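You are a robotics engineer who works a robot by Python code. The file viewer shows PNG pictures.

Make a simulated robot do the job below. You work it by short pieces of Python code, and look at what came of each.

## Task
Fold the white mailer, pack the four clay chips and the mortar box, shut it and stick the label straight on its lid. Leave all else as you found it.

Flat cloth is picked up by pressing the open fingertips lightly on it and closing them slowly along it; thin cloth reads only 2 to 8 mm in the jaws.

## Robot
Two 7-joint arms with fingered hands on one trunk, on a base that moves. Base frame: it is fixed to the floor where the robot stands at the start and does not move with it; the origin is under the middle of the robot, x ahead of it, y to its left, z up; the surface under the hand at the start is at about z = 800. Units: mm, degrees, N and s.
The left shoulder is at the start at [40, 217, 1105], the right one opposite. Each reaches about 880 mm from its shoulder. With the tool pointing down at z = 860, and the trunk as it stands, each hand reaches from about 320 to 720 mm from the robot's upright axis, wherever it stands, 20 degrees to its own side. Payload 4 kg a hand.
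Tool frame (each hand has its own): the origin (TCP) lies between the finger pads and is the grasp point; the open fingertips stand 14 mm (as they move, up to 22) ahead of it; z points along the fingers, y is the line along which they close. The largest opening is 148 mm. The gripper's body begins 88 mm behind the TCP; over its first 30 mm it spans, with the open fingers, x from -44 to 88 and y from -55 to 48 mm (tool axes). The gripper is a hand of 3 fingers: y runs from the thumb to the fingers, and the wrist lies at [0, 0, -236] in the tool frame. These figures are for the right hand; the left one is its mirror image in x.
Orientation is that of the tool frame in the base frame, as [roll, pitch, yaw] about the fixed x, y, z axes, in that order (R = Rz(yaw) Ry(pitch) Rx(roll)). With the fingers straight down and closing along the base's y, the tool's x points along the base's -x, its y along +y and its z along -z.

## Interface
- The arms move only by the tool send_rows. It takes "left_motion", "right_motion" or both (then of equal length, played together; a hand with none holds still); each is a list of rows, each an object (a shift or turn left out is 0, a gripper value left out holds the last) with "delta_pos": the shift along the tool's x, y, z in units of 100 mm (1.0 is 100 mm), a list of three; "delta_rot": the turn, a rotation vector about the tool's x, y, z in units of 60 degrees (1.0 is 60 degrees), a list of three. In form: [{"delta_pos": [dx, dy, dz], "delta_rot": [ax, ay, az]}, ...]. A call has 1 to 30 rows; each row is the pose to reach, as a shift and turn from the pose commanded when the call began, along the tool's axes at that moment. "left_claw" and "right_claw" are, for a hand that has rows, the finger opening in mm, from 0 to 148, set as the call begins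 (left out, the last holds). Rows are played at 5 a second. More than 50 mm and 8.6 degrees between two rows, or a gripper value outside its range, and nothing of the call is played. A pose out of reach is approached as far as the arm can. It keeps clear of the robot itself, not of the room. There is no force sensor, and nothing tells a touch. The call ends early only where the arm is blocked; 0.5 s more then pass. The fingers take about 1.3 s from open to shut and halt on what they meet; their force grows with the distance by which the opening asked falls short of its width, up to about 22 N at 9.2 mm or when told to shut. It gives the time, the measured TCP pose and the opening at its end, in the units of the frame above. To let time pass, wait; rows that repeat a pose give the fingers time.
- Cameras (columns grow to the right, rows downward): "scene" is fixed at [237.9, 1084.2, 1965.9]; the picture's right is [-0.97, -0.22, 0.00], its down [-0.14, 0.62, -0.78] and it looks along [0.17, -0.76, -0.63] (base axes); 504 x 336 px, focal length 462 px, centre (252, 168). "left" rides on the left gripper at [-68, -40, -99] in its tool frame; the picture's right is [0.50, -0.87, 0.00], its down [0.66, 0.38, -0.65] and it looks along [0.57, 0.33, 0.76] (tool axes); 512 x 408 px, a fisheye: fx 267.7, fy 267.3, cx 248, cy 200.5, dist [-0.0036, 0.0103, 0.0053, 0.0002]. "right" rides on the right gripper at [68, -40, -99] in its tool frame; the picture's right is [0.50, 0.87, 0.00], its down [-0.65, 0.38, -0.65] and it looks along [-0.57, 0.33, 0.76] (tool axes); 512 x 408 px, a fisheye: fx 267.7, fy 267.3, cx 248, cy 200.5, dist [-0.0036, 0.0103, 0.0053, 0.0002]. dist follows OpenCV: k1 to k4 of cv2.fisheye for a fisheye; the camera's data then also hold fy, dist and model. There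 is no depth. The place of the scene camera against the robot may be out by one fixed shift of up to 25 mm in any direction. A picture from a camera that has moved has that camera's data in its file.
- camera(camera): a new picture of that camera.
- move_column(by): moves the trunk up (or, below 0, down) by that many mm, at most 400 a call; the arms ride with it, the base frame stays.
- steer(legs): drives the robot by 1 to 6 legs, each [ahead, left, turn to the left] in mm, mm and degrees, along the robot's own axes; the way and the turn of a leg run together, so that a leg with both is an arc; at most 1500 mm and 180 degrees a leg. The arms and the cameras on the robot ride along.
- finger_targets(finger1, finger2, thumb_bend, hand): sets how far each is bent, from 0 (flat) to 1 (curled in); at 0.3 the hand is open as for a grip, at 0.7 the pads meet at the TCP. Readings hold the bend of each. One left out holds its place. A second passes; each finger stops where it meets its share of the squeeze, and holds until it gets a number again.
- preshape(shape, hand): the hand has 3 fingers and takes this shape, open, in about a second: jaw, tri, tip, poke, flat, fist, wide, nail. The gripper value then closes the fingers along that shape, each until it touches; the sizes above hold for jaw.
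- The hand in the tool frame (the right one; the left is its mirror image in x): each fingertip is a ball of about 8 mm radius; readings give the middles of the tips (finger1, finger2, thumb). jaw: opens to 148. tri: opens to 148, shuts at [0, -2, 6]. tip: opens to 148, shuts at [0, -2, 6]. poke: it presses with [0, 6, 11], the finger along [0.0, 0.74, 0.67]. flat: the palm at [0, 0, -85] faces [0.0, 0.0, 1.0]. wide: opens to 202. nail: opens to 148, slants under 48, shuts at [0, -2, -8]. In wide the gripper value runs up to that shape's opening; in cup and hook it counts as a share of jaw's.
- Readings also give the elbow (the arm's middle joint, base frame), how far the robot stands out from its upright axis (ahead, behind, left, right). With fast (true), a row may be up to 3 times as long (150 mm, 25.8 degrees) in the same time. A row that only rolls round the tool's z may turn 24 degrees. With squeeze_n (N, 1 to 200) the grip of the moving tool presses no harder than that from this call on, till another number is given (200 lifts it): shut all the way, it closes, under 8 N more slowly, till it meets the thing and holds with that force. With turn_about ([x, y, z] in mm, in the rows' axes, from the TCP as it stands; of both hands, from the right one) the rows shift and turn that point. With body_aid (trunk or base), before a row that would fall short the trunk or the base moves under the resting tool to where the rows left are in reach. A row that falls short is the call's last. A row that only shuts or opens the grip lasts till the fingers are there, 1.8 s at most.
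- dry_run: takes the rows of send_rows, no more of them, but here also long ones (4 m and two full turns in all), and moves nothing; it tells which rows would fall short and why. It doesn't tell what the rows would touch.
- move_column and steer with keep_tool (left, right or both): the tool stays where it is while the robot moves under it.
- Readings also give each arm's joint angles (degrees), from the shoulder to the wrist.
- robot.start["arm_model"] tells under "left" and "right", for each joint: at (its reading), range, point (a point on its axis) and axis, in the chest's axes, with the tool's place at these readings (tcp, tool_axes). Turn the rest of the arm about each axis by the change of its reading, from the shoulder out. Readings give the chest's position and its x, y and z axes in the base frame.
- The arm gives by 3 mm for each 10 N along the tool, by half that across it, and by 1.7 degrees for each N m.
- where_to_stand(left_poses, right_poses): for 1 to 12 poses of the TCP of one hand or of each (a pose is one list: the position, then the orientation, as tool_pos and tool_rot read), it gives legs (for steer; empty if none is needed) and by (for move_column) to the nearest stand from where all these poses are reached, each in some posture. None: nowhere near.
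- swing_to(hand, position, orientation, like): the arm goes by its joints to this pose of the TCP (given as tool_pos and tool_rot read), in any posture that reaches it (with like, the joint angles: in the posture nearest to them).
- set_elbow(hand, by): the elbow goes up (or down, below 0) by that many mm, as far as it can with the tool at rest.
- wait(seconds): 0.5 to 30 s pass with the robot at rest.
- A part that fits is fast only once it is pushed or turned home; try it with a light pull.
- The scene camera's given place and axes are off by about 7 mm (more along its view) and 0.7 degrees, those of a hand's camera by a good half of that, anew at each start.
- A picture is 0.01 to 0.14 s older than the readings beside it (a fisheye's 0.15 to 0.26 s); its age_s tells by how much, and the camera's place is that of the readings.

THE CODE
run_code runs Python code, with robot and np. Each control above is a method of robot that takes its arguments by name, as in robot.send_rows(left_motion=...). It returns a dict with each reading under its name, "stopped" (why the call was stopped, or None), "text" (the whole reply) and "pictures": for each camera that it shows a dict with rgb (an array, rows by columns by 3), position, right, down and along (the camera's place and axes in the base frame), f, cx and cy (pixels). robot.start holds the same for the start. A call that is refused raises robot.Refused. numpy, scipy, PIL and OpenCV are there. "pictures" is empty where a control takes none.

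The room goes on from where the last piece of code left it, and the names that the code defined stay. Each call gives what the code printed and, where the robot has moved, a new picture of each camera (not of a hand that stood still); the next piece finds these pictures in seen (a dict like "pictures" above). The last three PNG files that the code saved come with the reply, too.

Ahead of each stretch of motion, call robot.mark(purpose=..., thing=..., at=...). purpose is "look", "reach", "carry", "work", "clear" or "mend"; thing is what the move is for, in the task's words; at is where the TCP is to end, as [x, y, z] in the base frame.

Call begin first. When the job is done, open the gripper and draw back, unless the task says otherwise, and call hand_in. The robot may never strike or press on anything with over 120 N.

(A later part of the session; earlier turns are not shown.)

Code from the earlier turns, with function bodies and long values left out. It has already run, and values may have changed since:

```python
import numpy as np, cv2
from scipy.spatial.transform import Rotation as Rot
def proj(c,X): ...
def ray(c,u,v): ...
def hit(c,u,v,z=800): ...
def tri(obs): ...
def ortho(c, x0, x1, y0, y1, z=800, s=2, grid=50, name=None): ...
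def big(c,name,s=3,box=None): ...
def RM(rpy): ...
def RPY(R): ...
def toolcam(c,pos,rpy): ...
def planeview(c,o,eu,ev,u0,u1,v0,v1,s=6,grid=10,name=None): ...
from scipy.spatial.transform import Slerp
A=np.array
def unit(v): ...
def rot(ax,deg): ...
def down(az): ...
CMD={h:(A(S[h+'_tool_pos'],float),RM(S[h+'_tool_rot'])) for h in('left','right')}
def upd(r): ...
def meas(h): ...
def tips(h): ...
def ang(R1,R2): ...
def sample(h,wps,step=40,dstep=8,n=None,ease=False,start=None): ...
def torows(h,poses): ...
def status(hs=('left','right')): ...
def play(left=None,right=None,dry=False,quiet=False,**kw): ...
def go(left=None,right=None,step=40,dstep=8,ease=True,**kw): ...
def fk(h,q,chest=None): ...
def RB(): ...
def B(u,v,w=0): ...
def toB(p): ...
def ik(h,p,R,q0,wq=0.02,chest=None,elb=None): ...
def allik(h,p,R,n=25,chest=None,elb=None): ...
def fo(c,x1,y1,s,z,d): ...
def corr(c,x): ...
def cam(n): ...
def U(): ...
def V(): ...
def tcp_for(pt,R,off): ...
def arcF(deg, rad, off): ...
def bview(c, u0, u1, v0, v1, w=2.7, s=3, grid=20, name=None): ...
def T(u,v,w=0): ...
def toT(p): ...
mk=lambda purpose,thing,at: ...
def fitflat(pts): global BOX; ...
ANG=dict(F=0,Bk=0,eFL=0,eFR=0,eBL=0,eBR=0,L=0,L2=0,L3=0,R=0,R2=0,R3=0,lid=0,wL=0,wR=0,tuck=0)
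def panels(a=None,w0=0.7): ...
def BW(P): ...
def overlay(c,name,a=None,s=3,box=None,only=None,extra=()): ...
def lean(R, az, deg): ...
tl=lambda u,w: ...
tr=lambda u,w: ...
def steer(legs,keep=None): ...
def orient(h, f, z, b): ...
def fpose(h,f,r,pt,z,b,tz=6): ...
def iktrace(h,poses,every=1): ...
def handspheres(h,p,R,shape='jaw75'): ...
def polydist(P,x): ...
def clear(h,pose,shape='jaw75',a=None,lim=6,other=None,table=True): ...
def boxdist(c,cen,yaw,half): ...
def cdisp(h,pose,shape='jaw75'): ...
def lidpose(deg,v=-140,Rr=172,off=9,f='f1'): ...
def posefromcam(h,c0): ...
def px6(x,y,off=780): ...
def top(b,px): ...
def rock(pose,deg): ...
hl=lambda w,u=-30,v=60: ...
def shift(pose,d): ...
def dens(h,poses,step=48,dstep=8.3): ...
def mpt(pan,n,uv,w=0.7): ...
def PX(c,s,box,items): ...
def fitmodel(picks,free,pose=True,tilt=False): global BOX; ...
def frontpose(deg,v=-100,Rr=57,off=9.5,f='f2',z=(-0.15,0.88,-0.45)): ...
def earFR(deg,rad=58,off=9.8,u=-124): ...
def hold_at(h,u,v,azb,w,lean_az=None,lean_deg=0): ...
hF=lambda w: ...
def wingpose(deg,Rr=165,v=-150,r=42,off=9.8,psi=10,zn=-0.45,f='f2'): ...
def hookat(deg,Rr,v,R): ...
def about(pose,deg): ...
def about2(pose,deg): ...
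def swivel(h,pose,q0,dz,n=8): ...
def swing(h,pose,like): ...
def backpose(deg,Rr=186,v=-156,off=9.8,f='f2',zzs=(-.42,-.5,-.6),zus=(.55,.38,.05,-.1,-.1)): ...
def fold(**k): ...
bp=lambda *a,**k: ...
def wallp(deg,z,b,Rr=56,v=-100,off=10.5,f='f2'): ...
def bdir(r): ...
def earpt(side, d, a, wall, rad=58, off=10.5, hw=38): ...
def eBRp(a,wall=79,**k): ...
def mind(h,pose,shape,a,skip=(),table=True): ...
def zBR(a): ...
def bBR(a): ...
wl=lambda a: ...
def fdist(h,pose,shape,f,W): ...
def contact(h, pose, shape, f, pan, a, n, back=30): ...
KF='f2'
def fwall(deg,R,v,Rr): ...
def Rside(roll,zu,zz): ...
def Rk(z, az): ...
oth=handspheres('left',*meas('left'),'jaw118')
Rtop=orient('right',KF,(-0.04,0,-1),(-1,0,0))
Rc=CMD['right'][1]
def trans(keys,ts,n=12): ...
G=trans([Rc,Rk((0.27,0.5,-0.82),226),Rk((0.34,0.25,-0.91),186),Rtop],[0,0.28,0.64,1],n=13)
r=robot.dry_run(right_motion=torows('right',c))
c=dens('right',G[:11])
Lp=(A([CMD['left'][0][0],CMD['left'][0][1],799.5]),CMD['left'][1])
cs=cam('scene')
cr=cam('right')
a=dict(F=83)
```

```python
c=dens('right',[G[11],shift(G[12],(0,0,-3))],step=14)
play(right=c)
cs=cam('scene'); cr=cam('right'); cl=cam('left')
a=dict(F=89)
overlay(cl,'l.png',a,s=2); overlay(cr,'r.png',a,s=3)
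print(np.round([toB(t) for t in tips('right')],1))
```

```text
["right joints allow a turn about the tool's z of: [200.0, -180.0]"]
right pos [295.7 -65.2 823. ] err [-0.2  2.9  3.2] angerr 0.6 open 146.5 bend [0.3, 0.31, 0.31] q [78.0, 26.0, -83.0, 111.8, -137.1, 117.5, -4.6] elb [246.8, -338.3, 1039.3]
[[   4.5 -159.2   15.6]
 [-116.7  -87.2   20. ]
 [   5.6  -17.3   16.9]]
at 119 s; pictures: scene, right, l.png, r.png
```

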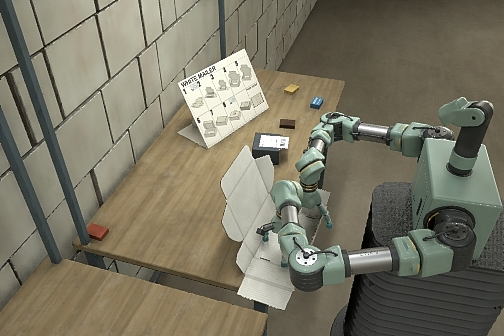

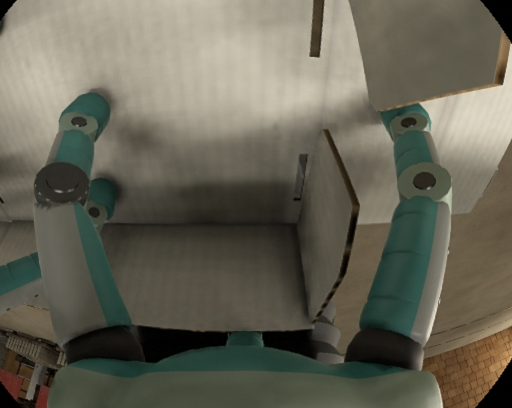

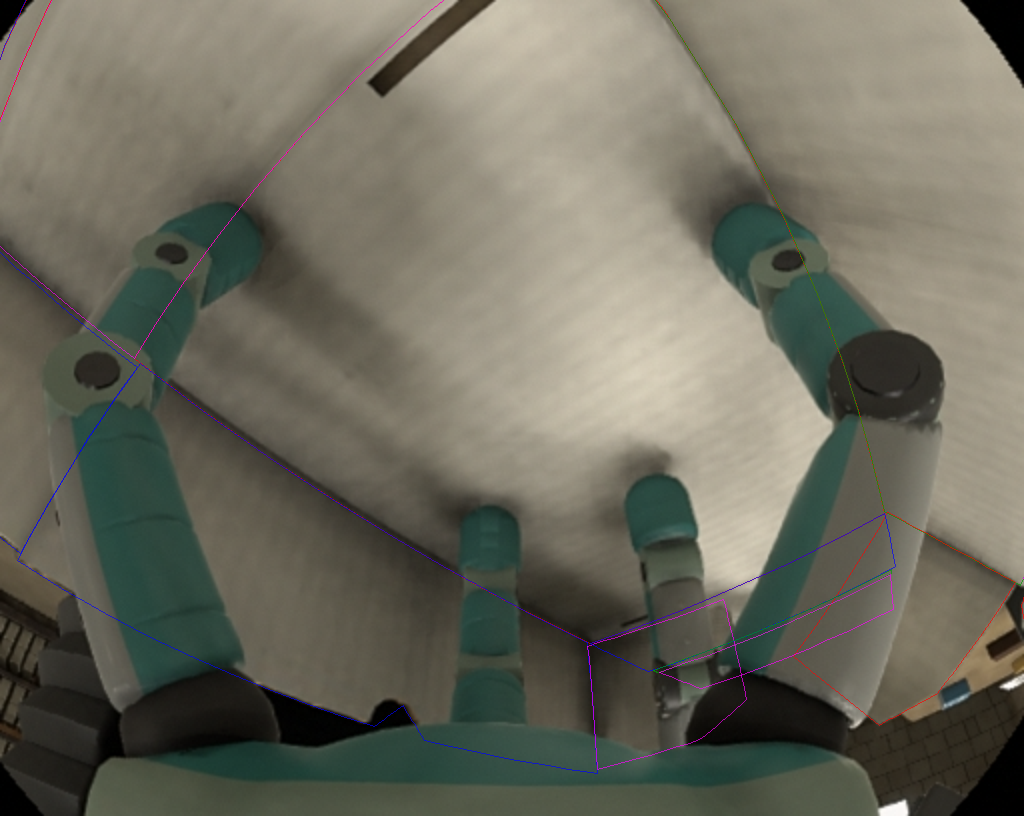

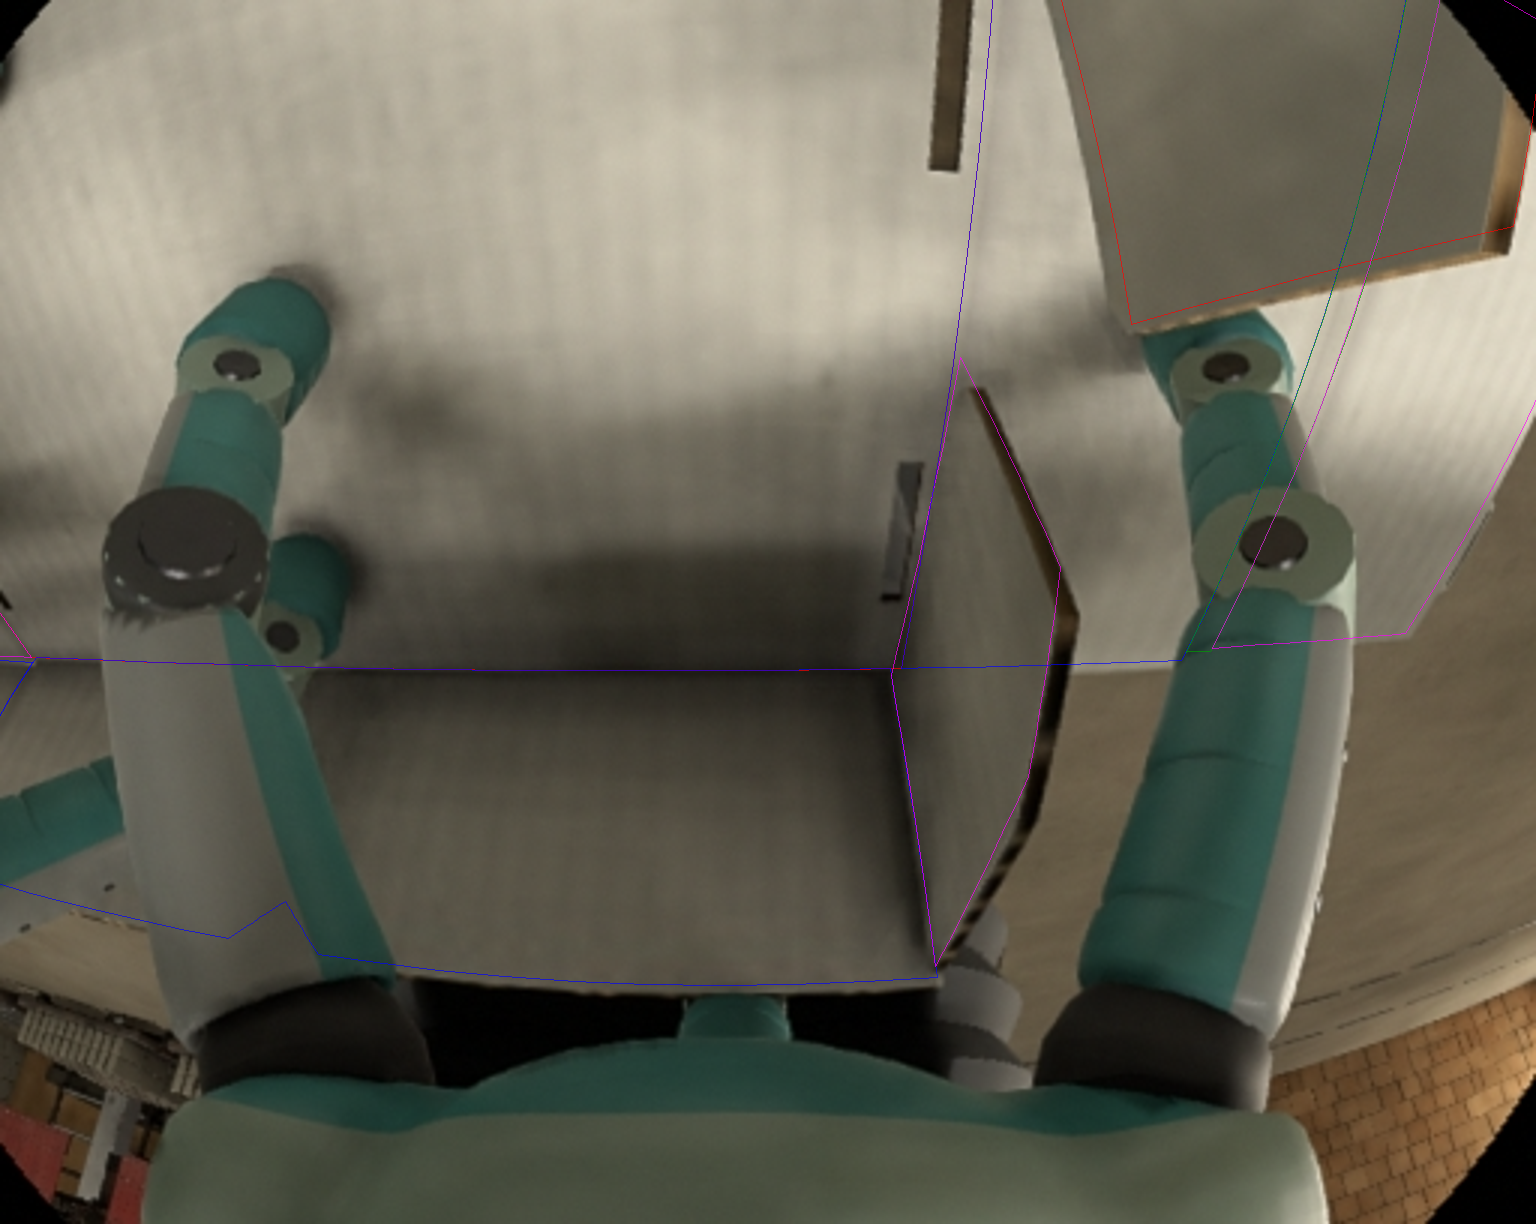

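```python
p,R=CMD['right']; d=RB()@A([-1.2,0,0])
c=[(A([p[0],p[1],z])+d,R) for z in (815,810,805.5)]
mk('work','front wall of the mailer',c[-1][0])
play(right=c)
cs=cam('scene'); cr=cam('right'); cl=cam('left')
a=dict(F=90)
overlay(cl,'l.png',a,s=2); overlay(cr,'r.png',a,s=3)
print(np.round([toB(t) for t in tips('right')],1))
```

```text
["right joints allow a turn about the tool's z of: [190.0, -180.0]"]
right pos [295.1 -64.6 816. ] err [ 0.4  3.3 10.5] angerr 1.2 open 146.6 bend [0.29, 0.3, 0.31] q [77.2, 25.9, -83.4, 112.1, -138.2, 116.6, -3.9] elb [249.2, -338.7, 1034.2]
[[   3.6 -159.5    8.8]
 [-118.   -87.6   11.6]
 [   4.8  -17.5    9.4]]
at 120 s; pictures: scene, right, l.png, r.png
```

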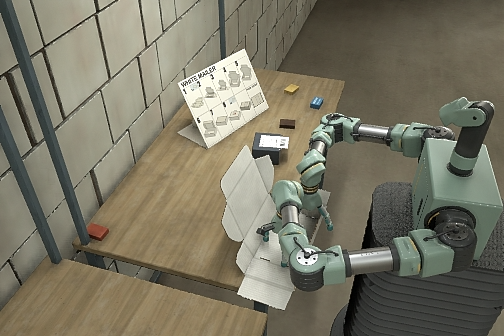

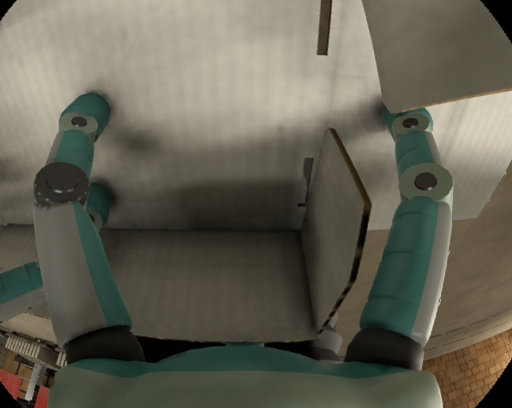

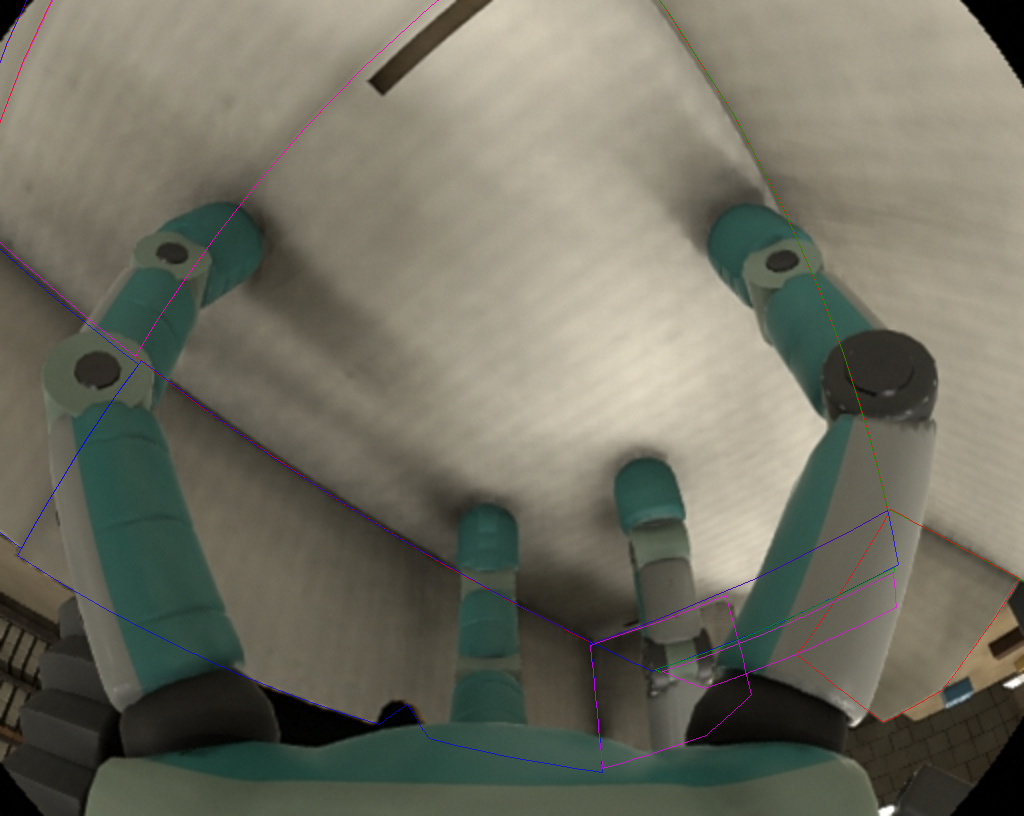

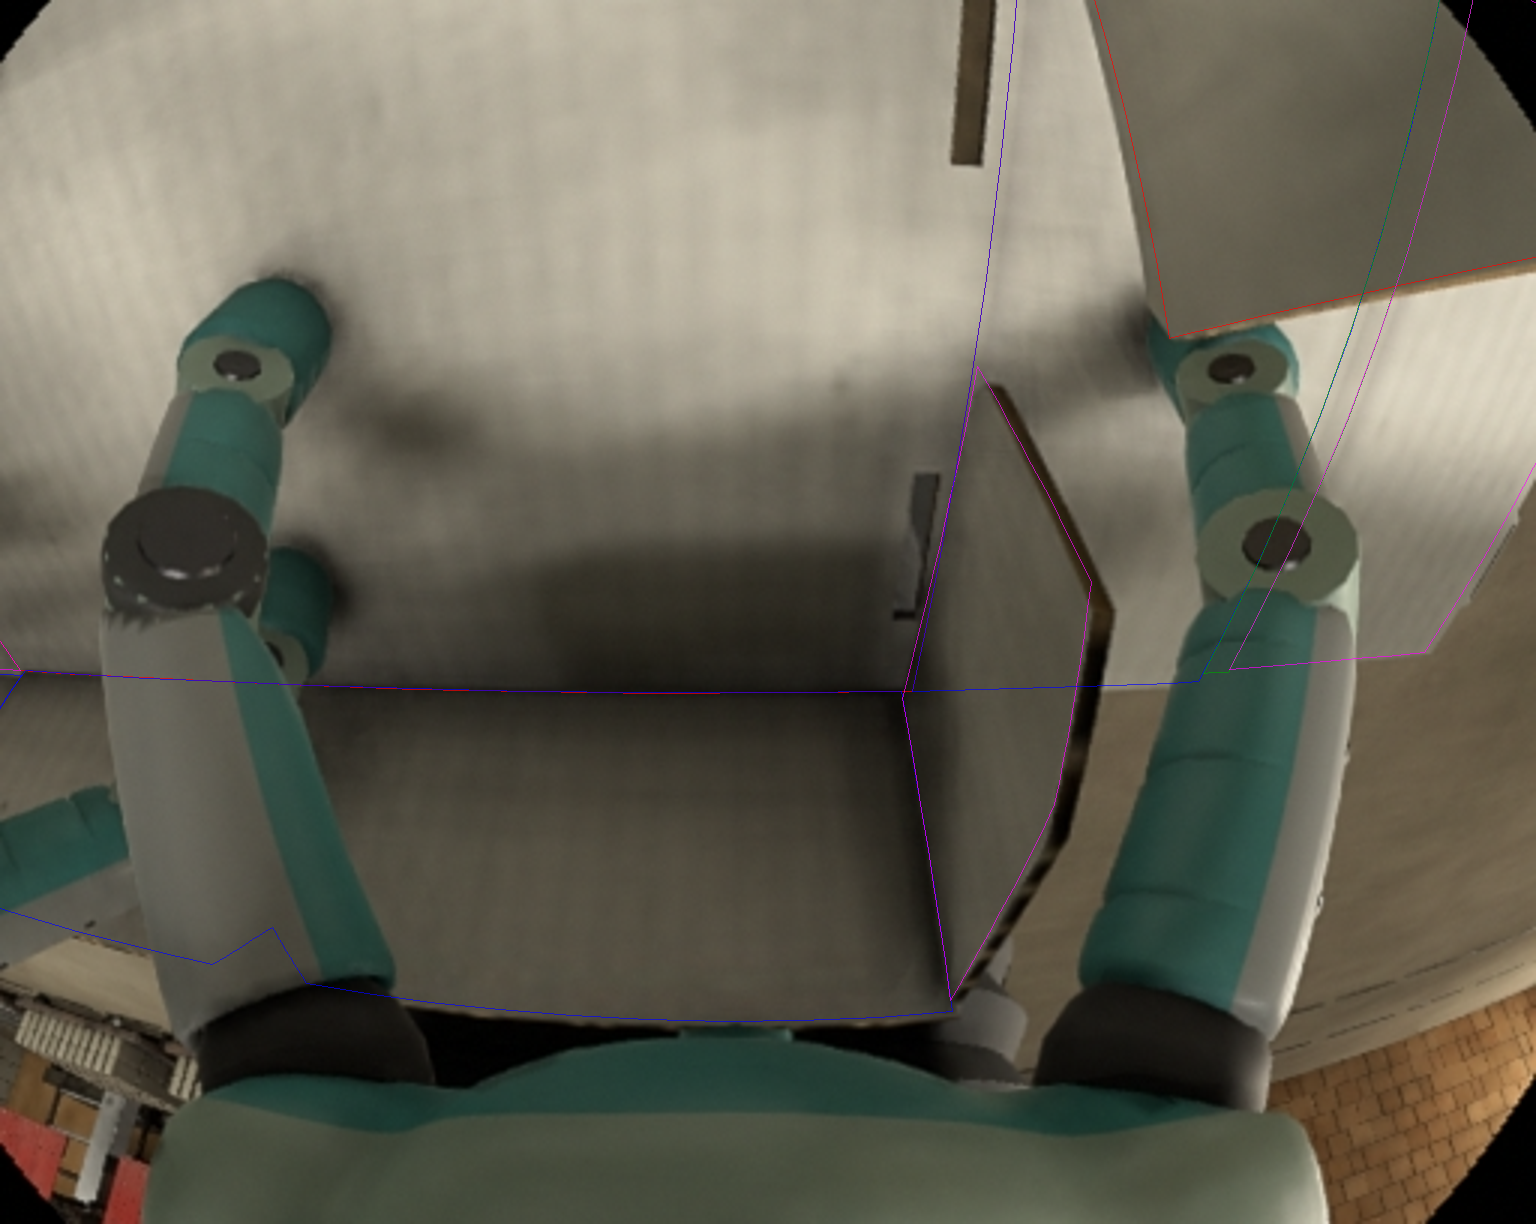

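```python
ANG.update(F=89.5,eFR=87,eBR=82,Bk=58.4,lid=12.4)
othR=handspheres('right',*meas('right'),'jaw148')
def zBL(a):
    zu=np.interp(a,[0,45,90,135,165],[-0.03,0.05,0.14,0.24,0.27]); zz=np.interp(a,[0,45,90,135,165],[-0.42,-0.52,-0.6,-0.66,-0.68]); return (zu,-np.sqrt(1-zu**2-zz**2),zz)
def bBL(a):
    r=np.radians(np.interp(a,[0,90,165],[60,42,38])); return (np.sin(r),0,-np.cos(r))
def eBLp(a,wall=58,**k): return fpose('left','f1',42,earpt(1,1,a,wall,**k),zBL(a),bBL(a),tz=4)
AA=(5,22,42,62,82,102,120,136,150,161,169)
wl=lambda a: np.interp(a,[0,40,90,169],[58,60,58,55])
w4=eBLp(-12,rad=64,hw=46)
w3=shift(w4,RB()@A([6,38,22]))
Rl=CMD['left'][1]; slL=Slerp([0,1],Rot.from_matrix([Rl,w4[1]])); print('turn',ang(Rl,w4[1]))
wp=[(B(3,58,45),Rl),(B(10,130,85),slL(0.3).as_matrix()),(B(45,215,90),slL(0.7).as_matrix()),w3,w4]
ps1=sample('left',wp,step=40,dstep=8,ease=True)
for p in ps1: print(np.round(toB(p[0])),clear('left',p,'jaw75',lim=10,other=othR))
ps2=[eBLp(a,wall=wl(a),rad=np.interp(a,[0,60],[62,56]),hw=np.interp(a,[0,90],[46,44])) for a in AA]
for a,p in zip(AA,ps2): print(a,np.round(toB(p[0])),clear('left',p,'jaw75',{'eBL':a,'Bk':wl(a)},lim=8,other=othR))
ps=dens('left',ps1+ps2); print(len(ps)); iktrace('left',ps,3)
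r=robot.dry_run(left_motion=torows('left',ps[:30])); print(r['text'][:600])
```

```text
turn 101.4429256710305
[ 1. 57. 23.] f1tip/base:7 f2tip/base:7 thtip/base:7 f1tip/table:10 f2tip/table:10 thtip/table:10
[ 4. 66. 50.] 
[ 6. 85. 60.] 
[  7. 104.  71.] 
[  9. 123.  81.] 
[ 14. 140.  86.] 
[ 21. 157.  87.] 
[ 28. 174.  88.] 
[ 35. 191.  89.] 
[ 42. 207.  90.] 
[ 52. 215.  87.] 
[ 65. 216.  82.] 
[ 78. 217.  76.] 
[ 91. 217.  71.] 
[ 91. 193.  55.] 
[ 89. 179.  47.] 
5 [ 74. 180.  57.] f1tip/eBL:4 f12/eBL:6
22 [ 59. 175.  67.] f1tip/eBL:4 f12/eBL:7
42 [ 43. 162.  77.] f1tip/eBL:3 f12/eBL:7
62 [ 34. 145.  84.] f1tip/eBL:2 f12/eBL:7
82 [ 28. 124.  90.] f1tip/eBL:1 f12/eBL:6
102 [ 28. 102.  91.] f1tip/eBL:0 f12/eBL:5
120 [32. 82. 89.] f1tip/eBL:-0 f12/eBL:4
136 [40. 66. 84.] f1tip/eBL:-1 f12/eBL:3
150 [49. 55. 79.] f1tip/eBL:-2 f12/eBL:2
161 [57. 48. 74.] f1tip/eBL:-2 f12/eBL:1
169 [64. 44. 70.] f1tip/eBL:-2 f12/eBL:-0
27
0 e0.0 [  82.    21.3  -87.4   96.9 -132.9  110.4   19. ] elb [ 256.1  332.6 1059.6] wr [  0.9  56.5 258.9]
3 e0.0 [  81.7   35.3  -79.6  105.1 -126.4  100.9    3. ] elb [ 220.7  414.5 1067.2] wr [-22.1 150.7 299.8]
6 e0.0 [  74.7   47.3  -70.3  101.3 -111.3   87.   -27.1] elb [ 169.5  476.8 1045.9] wr [-25.5 264.6 291.1]
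9 e0.0 [ 68.4  49.6 -63.4  82.8 -91.9  87.1 -71.3] elb [ 151.9  488.3 1024.5] wr [  1.6 370.  255.2]
12 e0.1 [  70.    37.1  -65.5   47.6  -84.2  107.1 -121.7] elb [ 201.8  426.  1013.6] wr [ 67.1 419.6 195.3]
15 e0.1 [  70.2   25.8  -68.7   28.1  -85.3  117.8 -144.7] elb [ 232.9  361.9 1002.1] wr [ 96.6 393.3 145.9]
18 e0.1 [  62.3   42.   -58.6   71.6  -83.9   93.8 -102.2] elb [171.1 452.9 986.8] wr [ 32.8 364.3 197.9]
21 e0.0 [ 60.7  43.7 -57.   95.1 -94.7  77.8 -62.3] elb [161.5 461.9 983.5] wr [-11.3 283.1 236.4]
24 e0.0 [  61.9   38.1  -60.    99.1 -107.9   72.7  -43.4] elb [183.3 432.3 977.4] wr [-11.  219.1 237.1]
26 e0.0 [  62.3   35.4  -61.1   96.6 -110.3   71.9  -41.5] elb [192.2 417.8 974.5] wr [  0.2 204.7 230.1]
every row is in reach
left fingertips at the last pose, as now bent (base frame): [[464.0, 84.0, 838.0], [352.0, 51.0, 848.0], [433.0, 3.0, 916.0]]
at 120 s; pictures: scene
```

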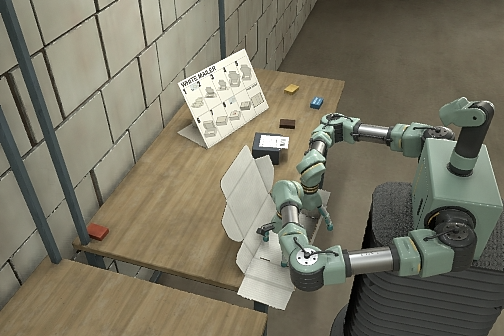

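```python
p,R=CMD['right']
mk('reach','left back ear of the mailer',w4[0])
play(left=dens('left',ps1[:2]),right=[(A([p[0],p[1],803.5]),R)])
cr=cam('right'); overlay(cr,'r.png',s=2)
print(np.round([toB(t) for t in tips('right')],1))
```

```text
["left joints allow a turn about the tool's z of: [200.0, -180.0]", "right joints allow a turn about the tool's z of: [190.0, -180.0]"]
left pos [357.6  82.4 850.7] err [-2.7  1.6  1. ] angerr 0.3 open 117.0 bend [0.38, 0.38, 0.39] q [84.7, 24.7, -85.7, 101.3, -131.0, 110.4, 17.5] elb [255.4, 352.1, 1073.3]
right pos [295.7 -64.  814.1] err [ 1.   3.9 10.6] angerr 1.7 open 147.3 bend [0.3, 0.3, 0.29] q [77.3, 26.0, -83.6, 112.9, -138.7, 116.7, -3.2] elb [246.9, -337.5, 1031.7]
[[   3.8 -159.7    8.5]
 [-117.5  -86.9    9. ]
 [   6.5  -14.9    8.9]]
at 122 s; pictures: scene, left, r.png
```

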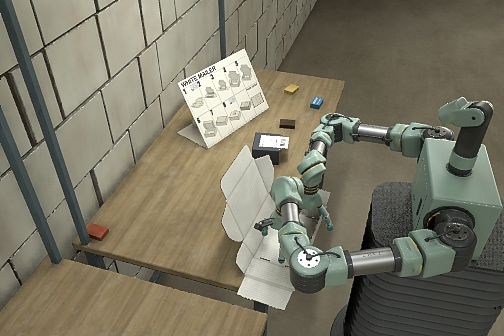

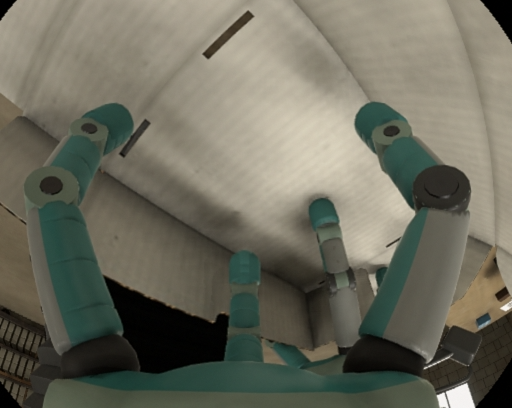

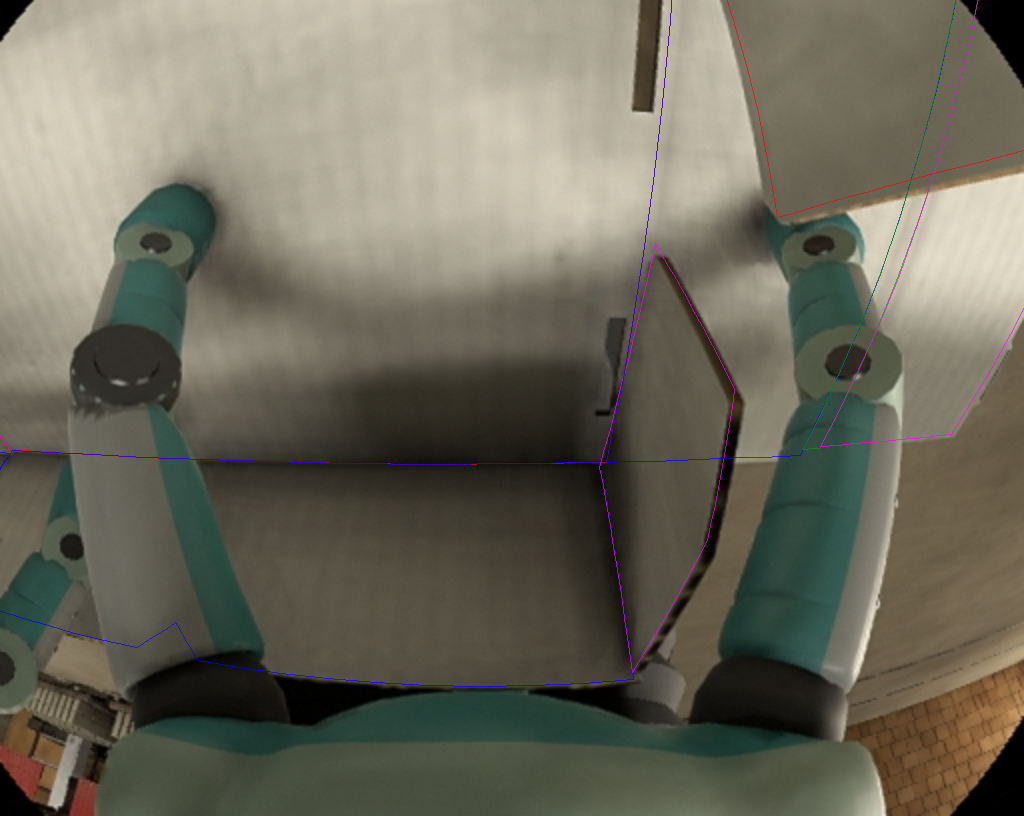

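```python
play(left=dens('left',ps1[2:]),left_claw=68)
cs=cam('scene'); cl=cam('left')
overlay(cs,'s.png',None,7,box=(200,130,360,310)); overlay(cl,'l.png',None,s=2)
print(np.round([toB(t) for t in tips('left')],1))
```

```text
["left joints allow a turn about the tool's z of: [30.0, -310.0]"]
left pos [461.9 179.4 850.2] err [-1.2  1.2  3.2] angerr 0.5 open 68.2 bend [0.52, 0.52, 0.51] q [69.6, 29.9, -69.6, 37.2, -80.6, 111.7, -138.4] elb [224.2, 386.7, 1002.5]
[[124.8 183.   30.6]
 [ 53.4 184.6  28.4]
 [ 85.7 157.8  85.8]]
at 126 s; pictures: scene, left, s.png, l.png
```

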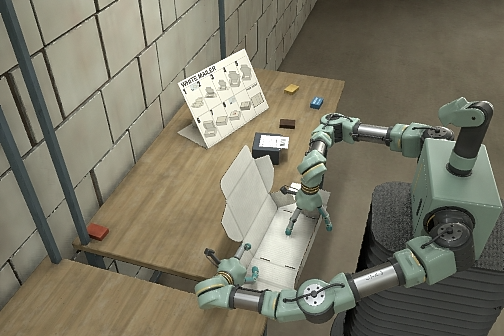

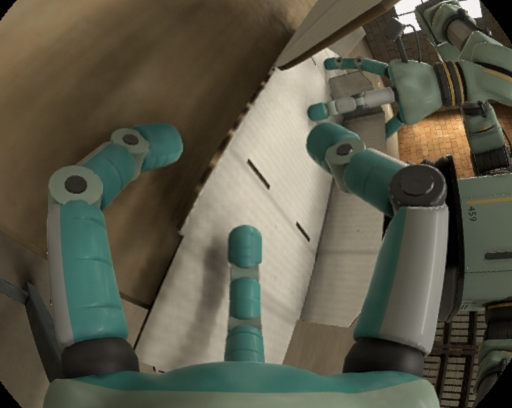

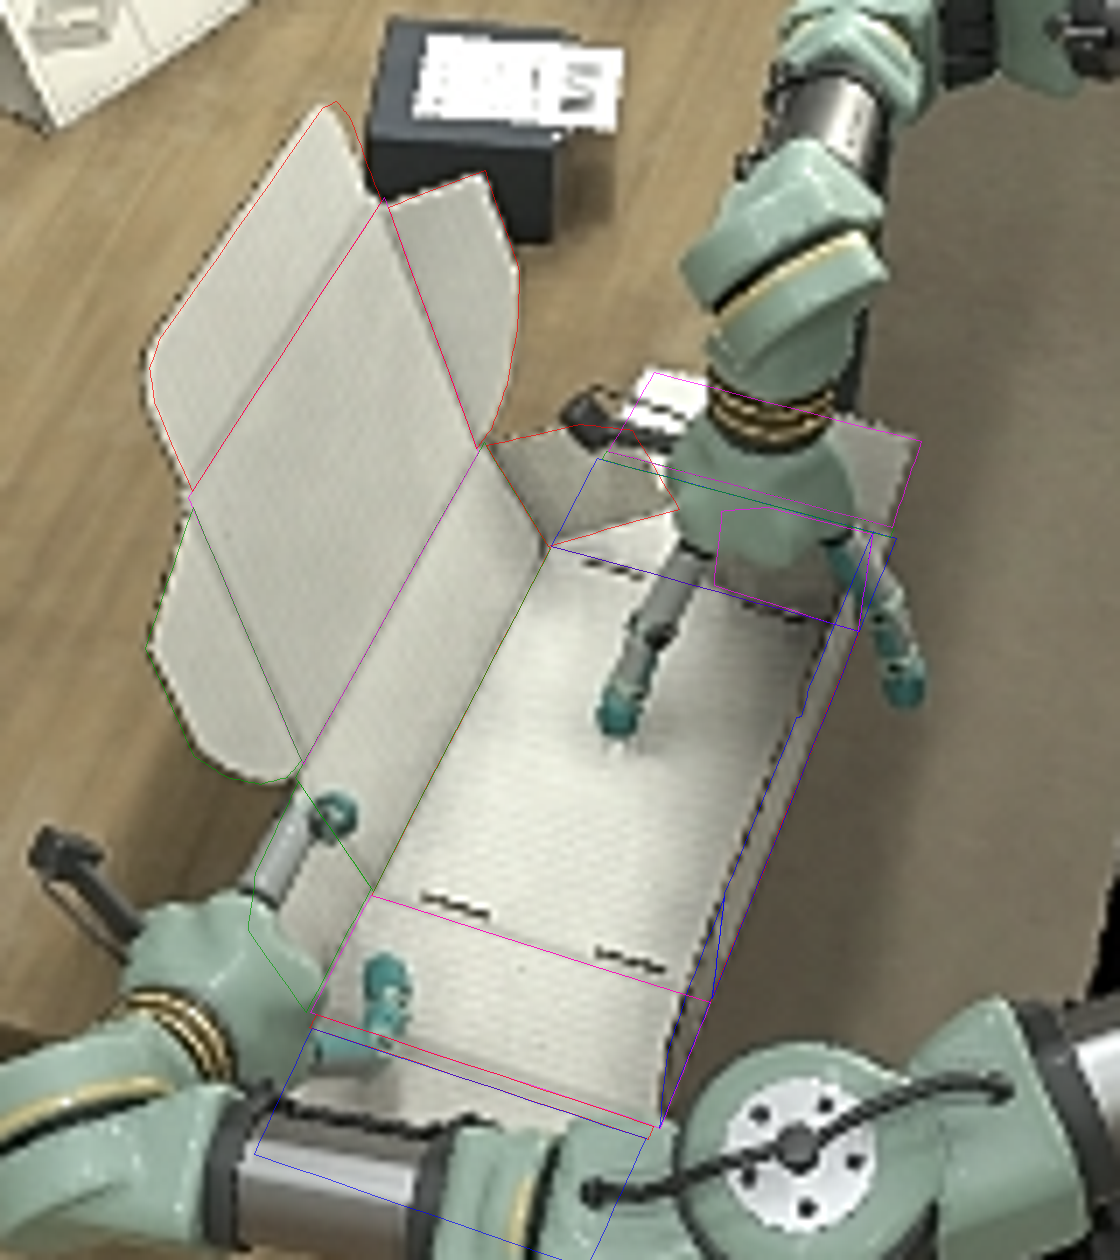

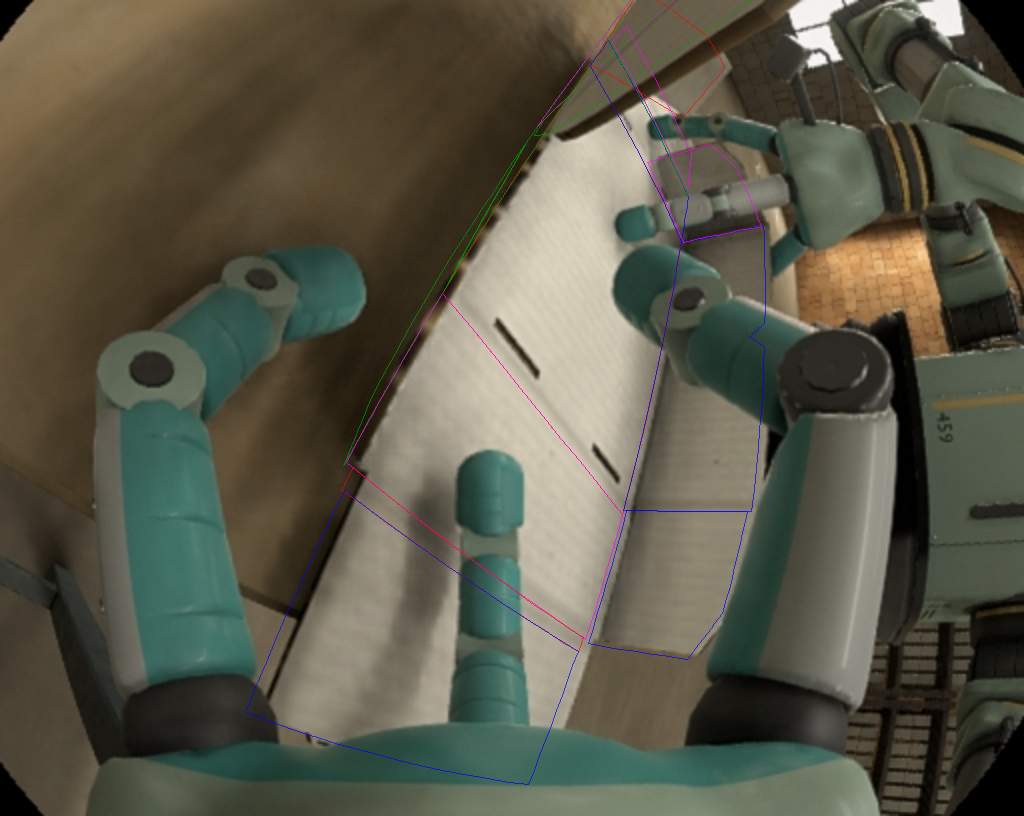

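```python
mk('work','left back ear of the mailer',ps2[-1][0])
play(left=dens('left',ps2))
cs=cam('scene'); cl=cam('left')
a=dict(eBL=166,Bk=55)
overlay(cs,'s.png',a,7,box=(200,130,360,310)); overlay(cl,'l.png',a,s=3)
print(np.round([toB(t) for t in tips('left')],1))
```

```text
["left joints allow a turn about the tool's z of: [130.0, -250.0]"]
left pos [415.1  49.4 872.5] err [-0.7  0.6  2.7] angerr 0.5 open 68.5 bend [0.52, 0.52, 0.51] q [67.0, 37.8, -68.1, 98.6, -105.7, 65.5, -37.9] elb [196.9, 429.5, 995.4]
[[89.5 69.  51.1]
 [26.2 36.2 56.5]
 [79.3 16.2 99.4]]
at 129 s; pictures: scene, left, s.png, l.png
```

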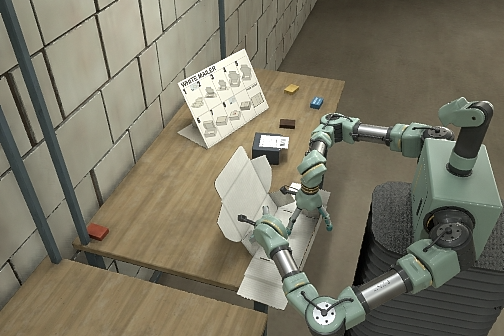

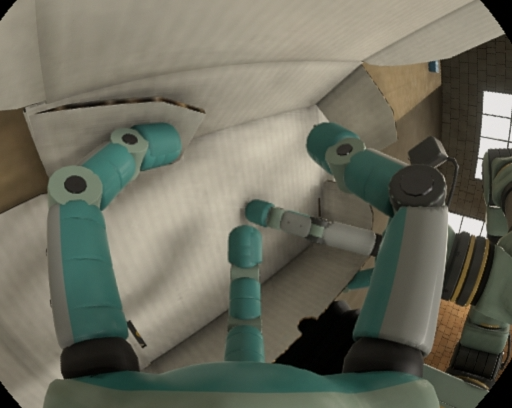

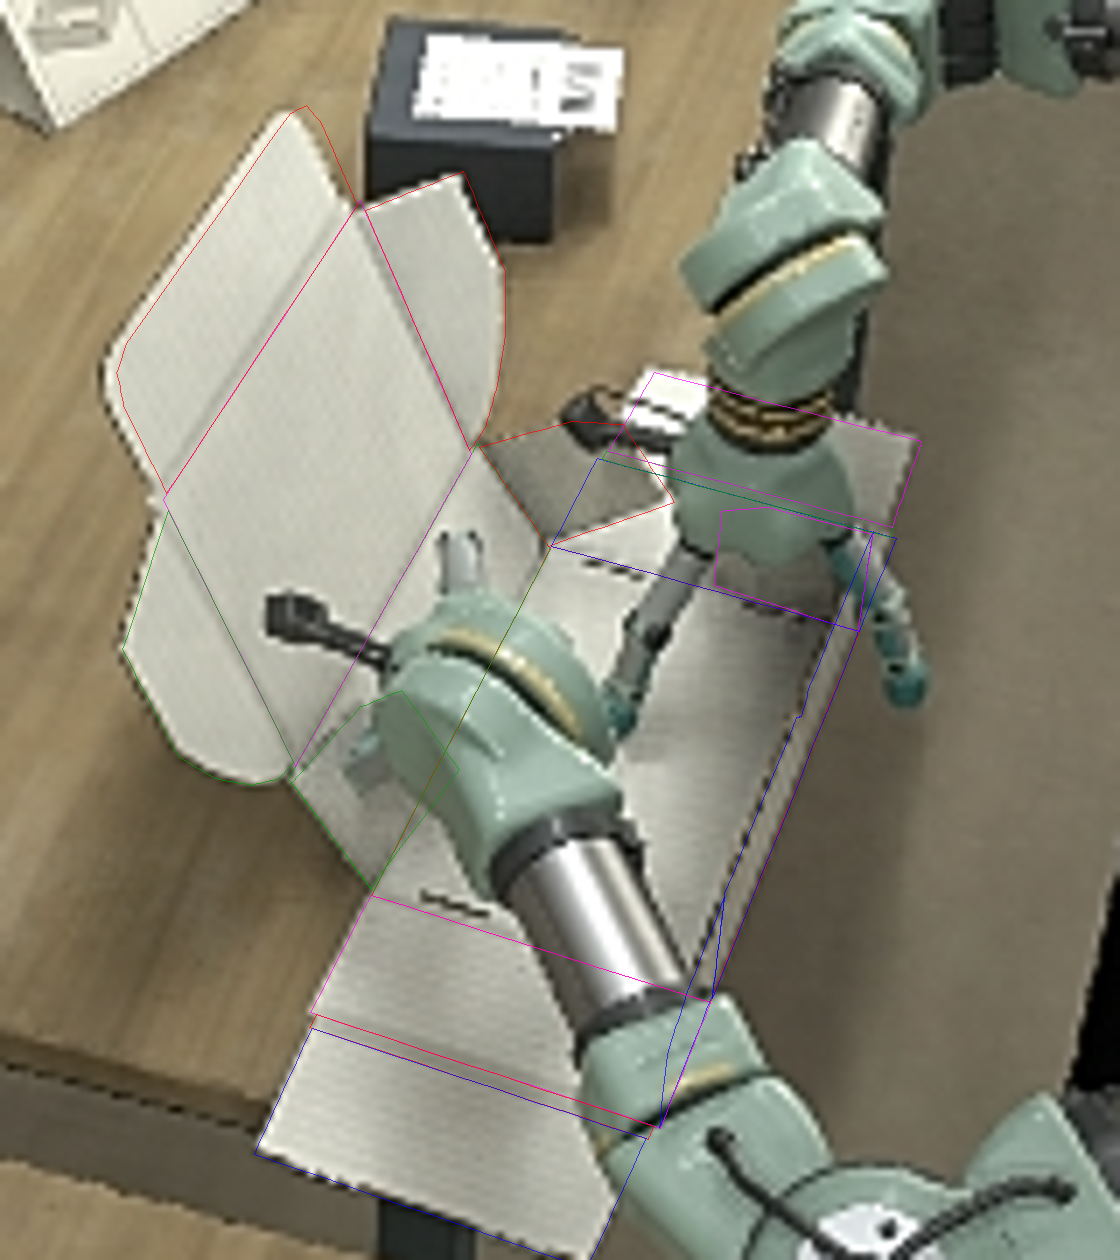

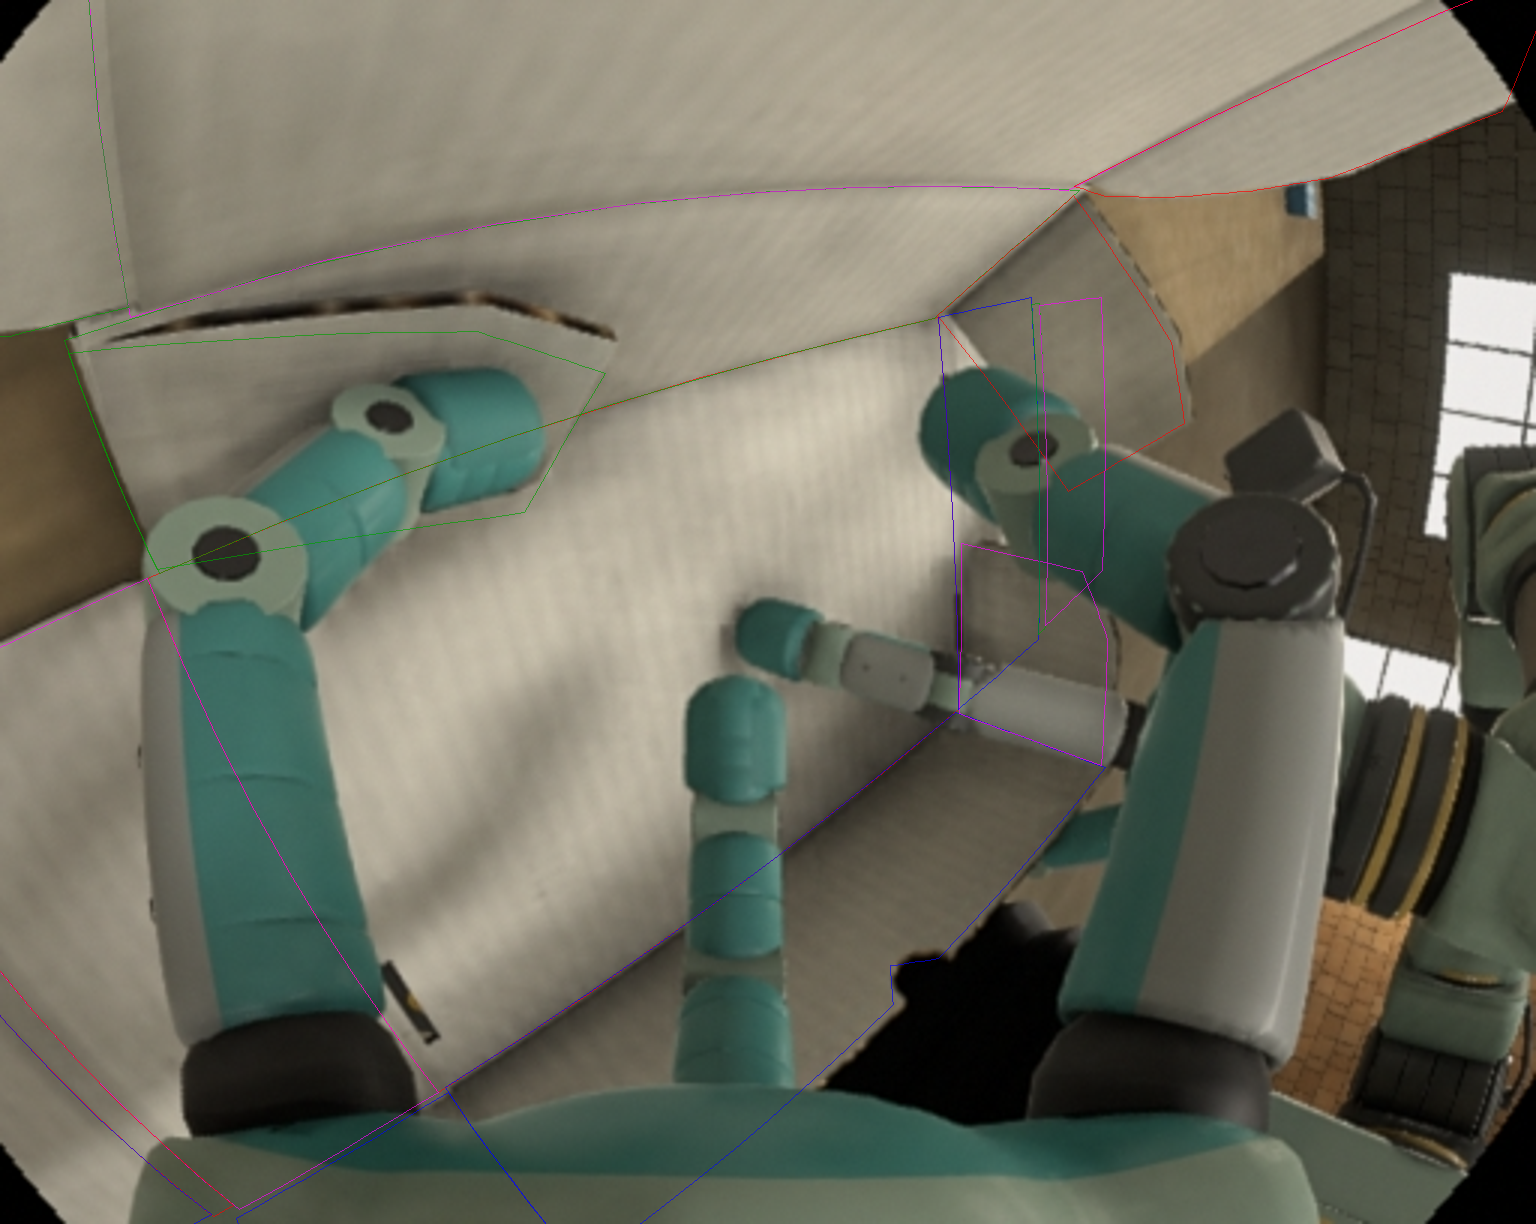

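```python
ANG.update(Bk=54.5,lid=12,eBL=88)
def wingroot(th,dl=45,v=133,off=10.5,lid=12,zu=0.0,zz=-0.42,roll=None):
    t=np.radians(th); l=np.radians(th+lid); C=A([82+72.5*np.cos(t),v,0.7+72.5*np.sin(t)])
    pt=C+dl*A([np.cos(l),0,np.sin(l)])-off*A([-np.sin(l),0,np.cos(l)])
    r=np.radians(th-20 if roll is None else roll)
    return fpose('left','f1',41.5,pt,(zu,-np.sqrt(1-zu**2-zz**2),zz),(np.sin(r),0,-np.cos(r)),tz=6)
back=[ps2[i] for i in (8,7,6,5,4)]
e0=wingroot(51,zu=0.02,roll=40)
wp=[shift(e0,RB()@A([-62,48,-6])),shift(e0,RB()@A([-2,50,-4])),e0]
g1=sample('left',wp,step=32,start=back[-1])
for p in g1: print(np.round(toB(p[0])),clear('left',p,'jaw75',lim=10,other=othR))
g2=[wingroot(t,zu=np.interp(t,[54,86],[0,-0.1]),roll=np.interp(t,[54,86],[42,66])) for t in (58,66,74,81,86)]
for t,p in zip((58,66,74,81,86),g2): print(t,np.round(toB(p[0])),clear('left',p,'jaw75',{'Bk':t},lim=10,other=othR))
print(clear('right',meas('right'),'jaw148',{'Bk':86},lim=20))
ps=dens('left',back+g1+g2); print(len(ps)); iktrace('left',ps,3)
r=robot.dry_run(left_motion=torows('left',ps[:30])); print(r['text'][:600])
```

```text
[ 45. 145. 101.] 
[ 62. 167. 113.] 
[ 88. 174. 117.] 
[118. 175. 118.] 
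[128. 155. 120.] 
[129. 125. 122.] 
58 [115. 127. 129.] f1tip/wL:4 f12/wL:6
66 [ 98. 129. 134.] f1tip/wL:4 f12/wL:6
74 [ 80. 132. 137.] f1tip/wL:4 f12/wL:6
81 [ 65. 134. 138.] f1tip/wL:4 f12/wL:7 th0/wL:10
86 [ 53. 135. 137.] f1tip/wL:4 th0/wL:6 f12/wL:7 th1/wL:9
f20/F:-2 thtip/base:-2 f1tip/R:-2 thtip/table:1 f1tip/table:1 th2/base:3 f12/R:3 th2/table:6 f12/table:6 f10/eFR:7 f11/eBR:7 f10/eBR:8 cam/lid:8 f21/F:9 f11/eFR:9 f12/eBR:14 f1tip/eBR:16 cam/wR:18
16
0 e0.0 [  66.7   39.7  -67.3   99.2 -102.6   66.6  -41.6] elb [186.8 440.6 997.8] wr [-11.  219.1 237.1]
3 e0.0 [ 64.7  45.2 -63.4  95.2 -89.8  73.1 -61.8] elb [163.5 468.8 999.5] wr [-11.4 283.1 236.5]
6 e0.1 [ 68.4  40.  -62.8  63.5 -77.7  98.  -95.3] elb [ 189.3  442.5 1008.7] wr [ 54.6 378.  217.5]
9 e0.0 [  77.8   23.1  -69.9   27.8  -81.7  114.4 -115.5] elb [ 249.6  345.7 1042.2] wr [123.4 368.6 219. ]
12 e0.0 [  74.5   29.2  -65.8   48.1  -80.   106.9 -112.8] elb [ 231.5  383.  1029. ] wr [106.7 343.1 232.9]
15 e0.0 [  71.7   35.5  -64.1   60.8  -79.3  106.4 -122.2] elb [ 209.2  418.8 1019.6] wr [ 77.1 348.  236.1]
every row is in reach
left fingertips at the last pose, as now bent (base frame): [[457.0, 133.0, 920.0], [388.0, 155.0, 915.0], [409.0, 121.0, 974.0]]
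at 129 s; pictures: scene
```

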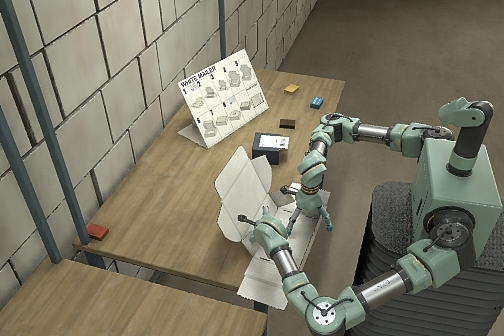

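```python
mk('reach','back wall of the mailer',e0[0])
play(left=dens('left',back+g1),quiet=True)
mk('work','back wall of the mailer',g2[-1][0])
play(left=dens('left',g2))
cs=cam('scene'); cl=cam('left')
a=dict(Bk=84)
overlay(cs,'s.png',a,7,box=(200,130,360,310)); overlay(cl,'l.png',a,s=3)
print(np.round([toB(t) for t in tips('left')],1))
```

```text
["left joints allow a turn about the tool's z of: [50.0, -300.0]"]
left pos [420.6 138.9 937.3] err [ 0.1 -1.8  0.2] angerr 0.7 open 68.2 bend [0.52, 0.52, 0.51] q [71.7, 36.8, -64.8, 63.4, -77.3, 104.1, -120.9] elb [209.5, 424.5, 1020.5]
[[ 92.9 131.  119.9]
 [ 21.4 141.2 113.3]
 [ 46.9 111.9 172.9]]
at 134 s; pictures: scene, left, s.png, l.png
```

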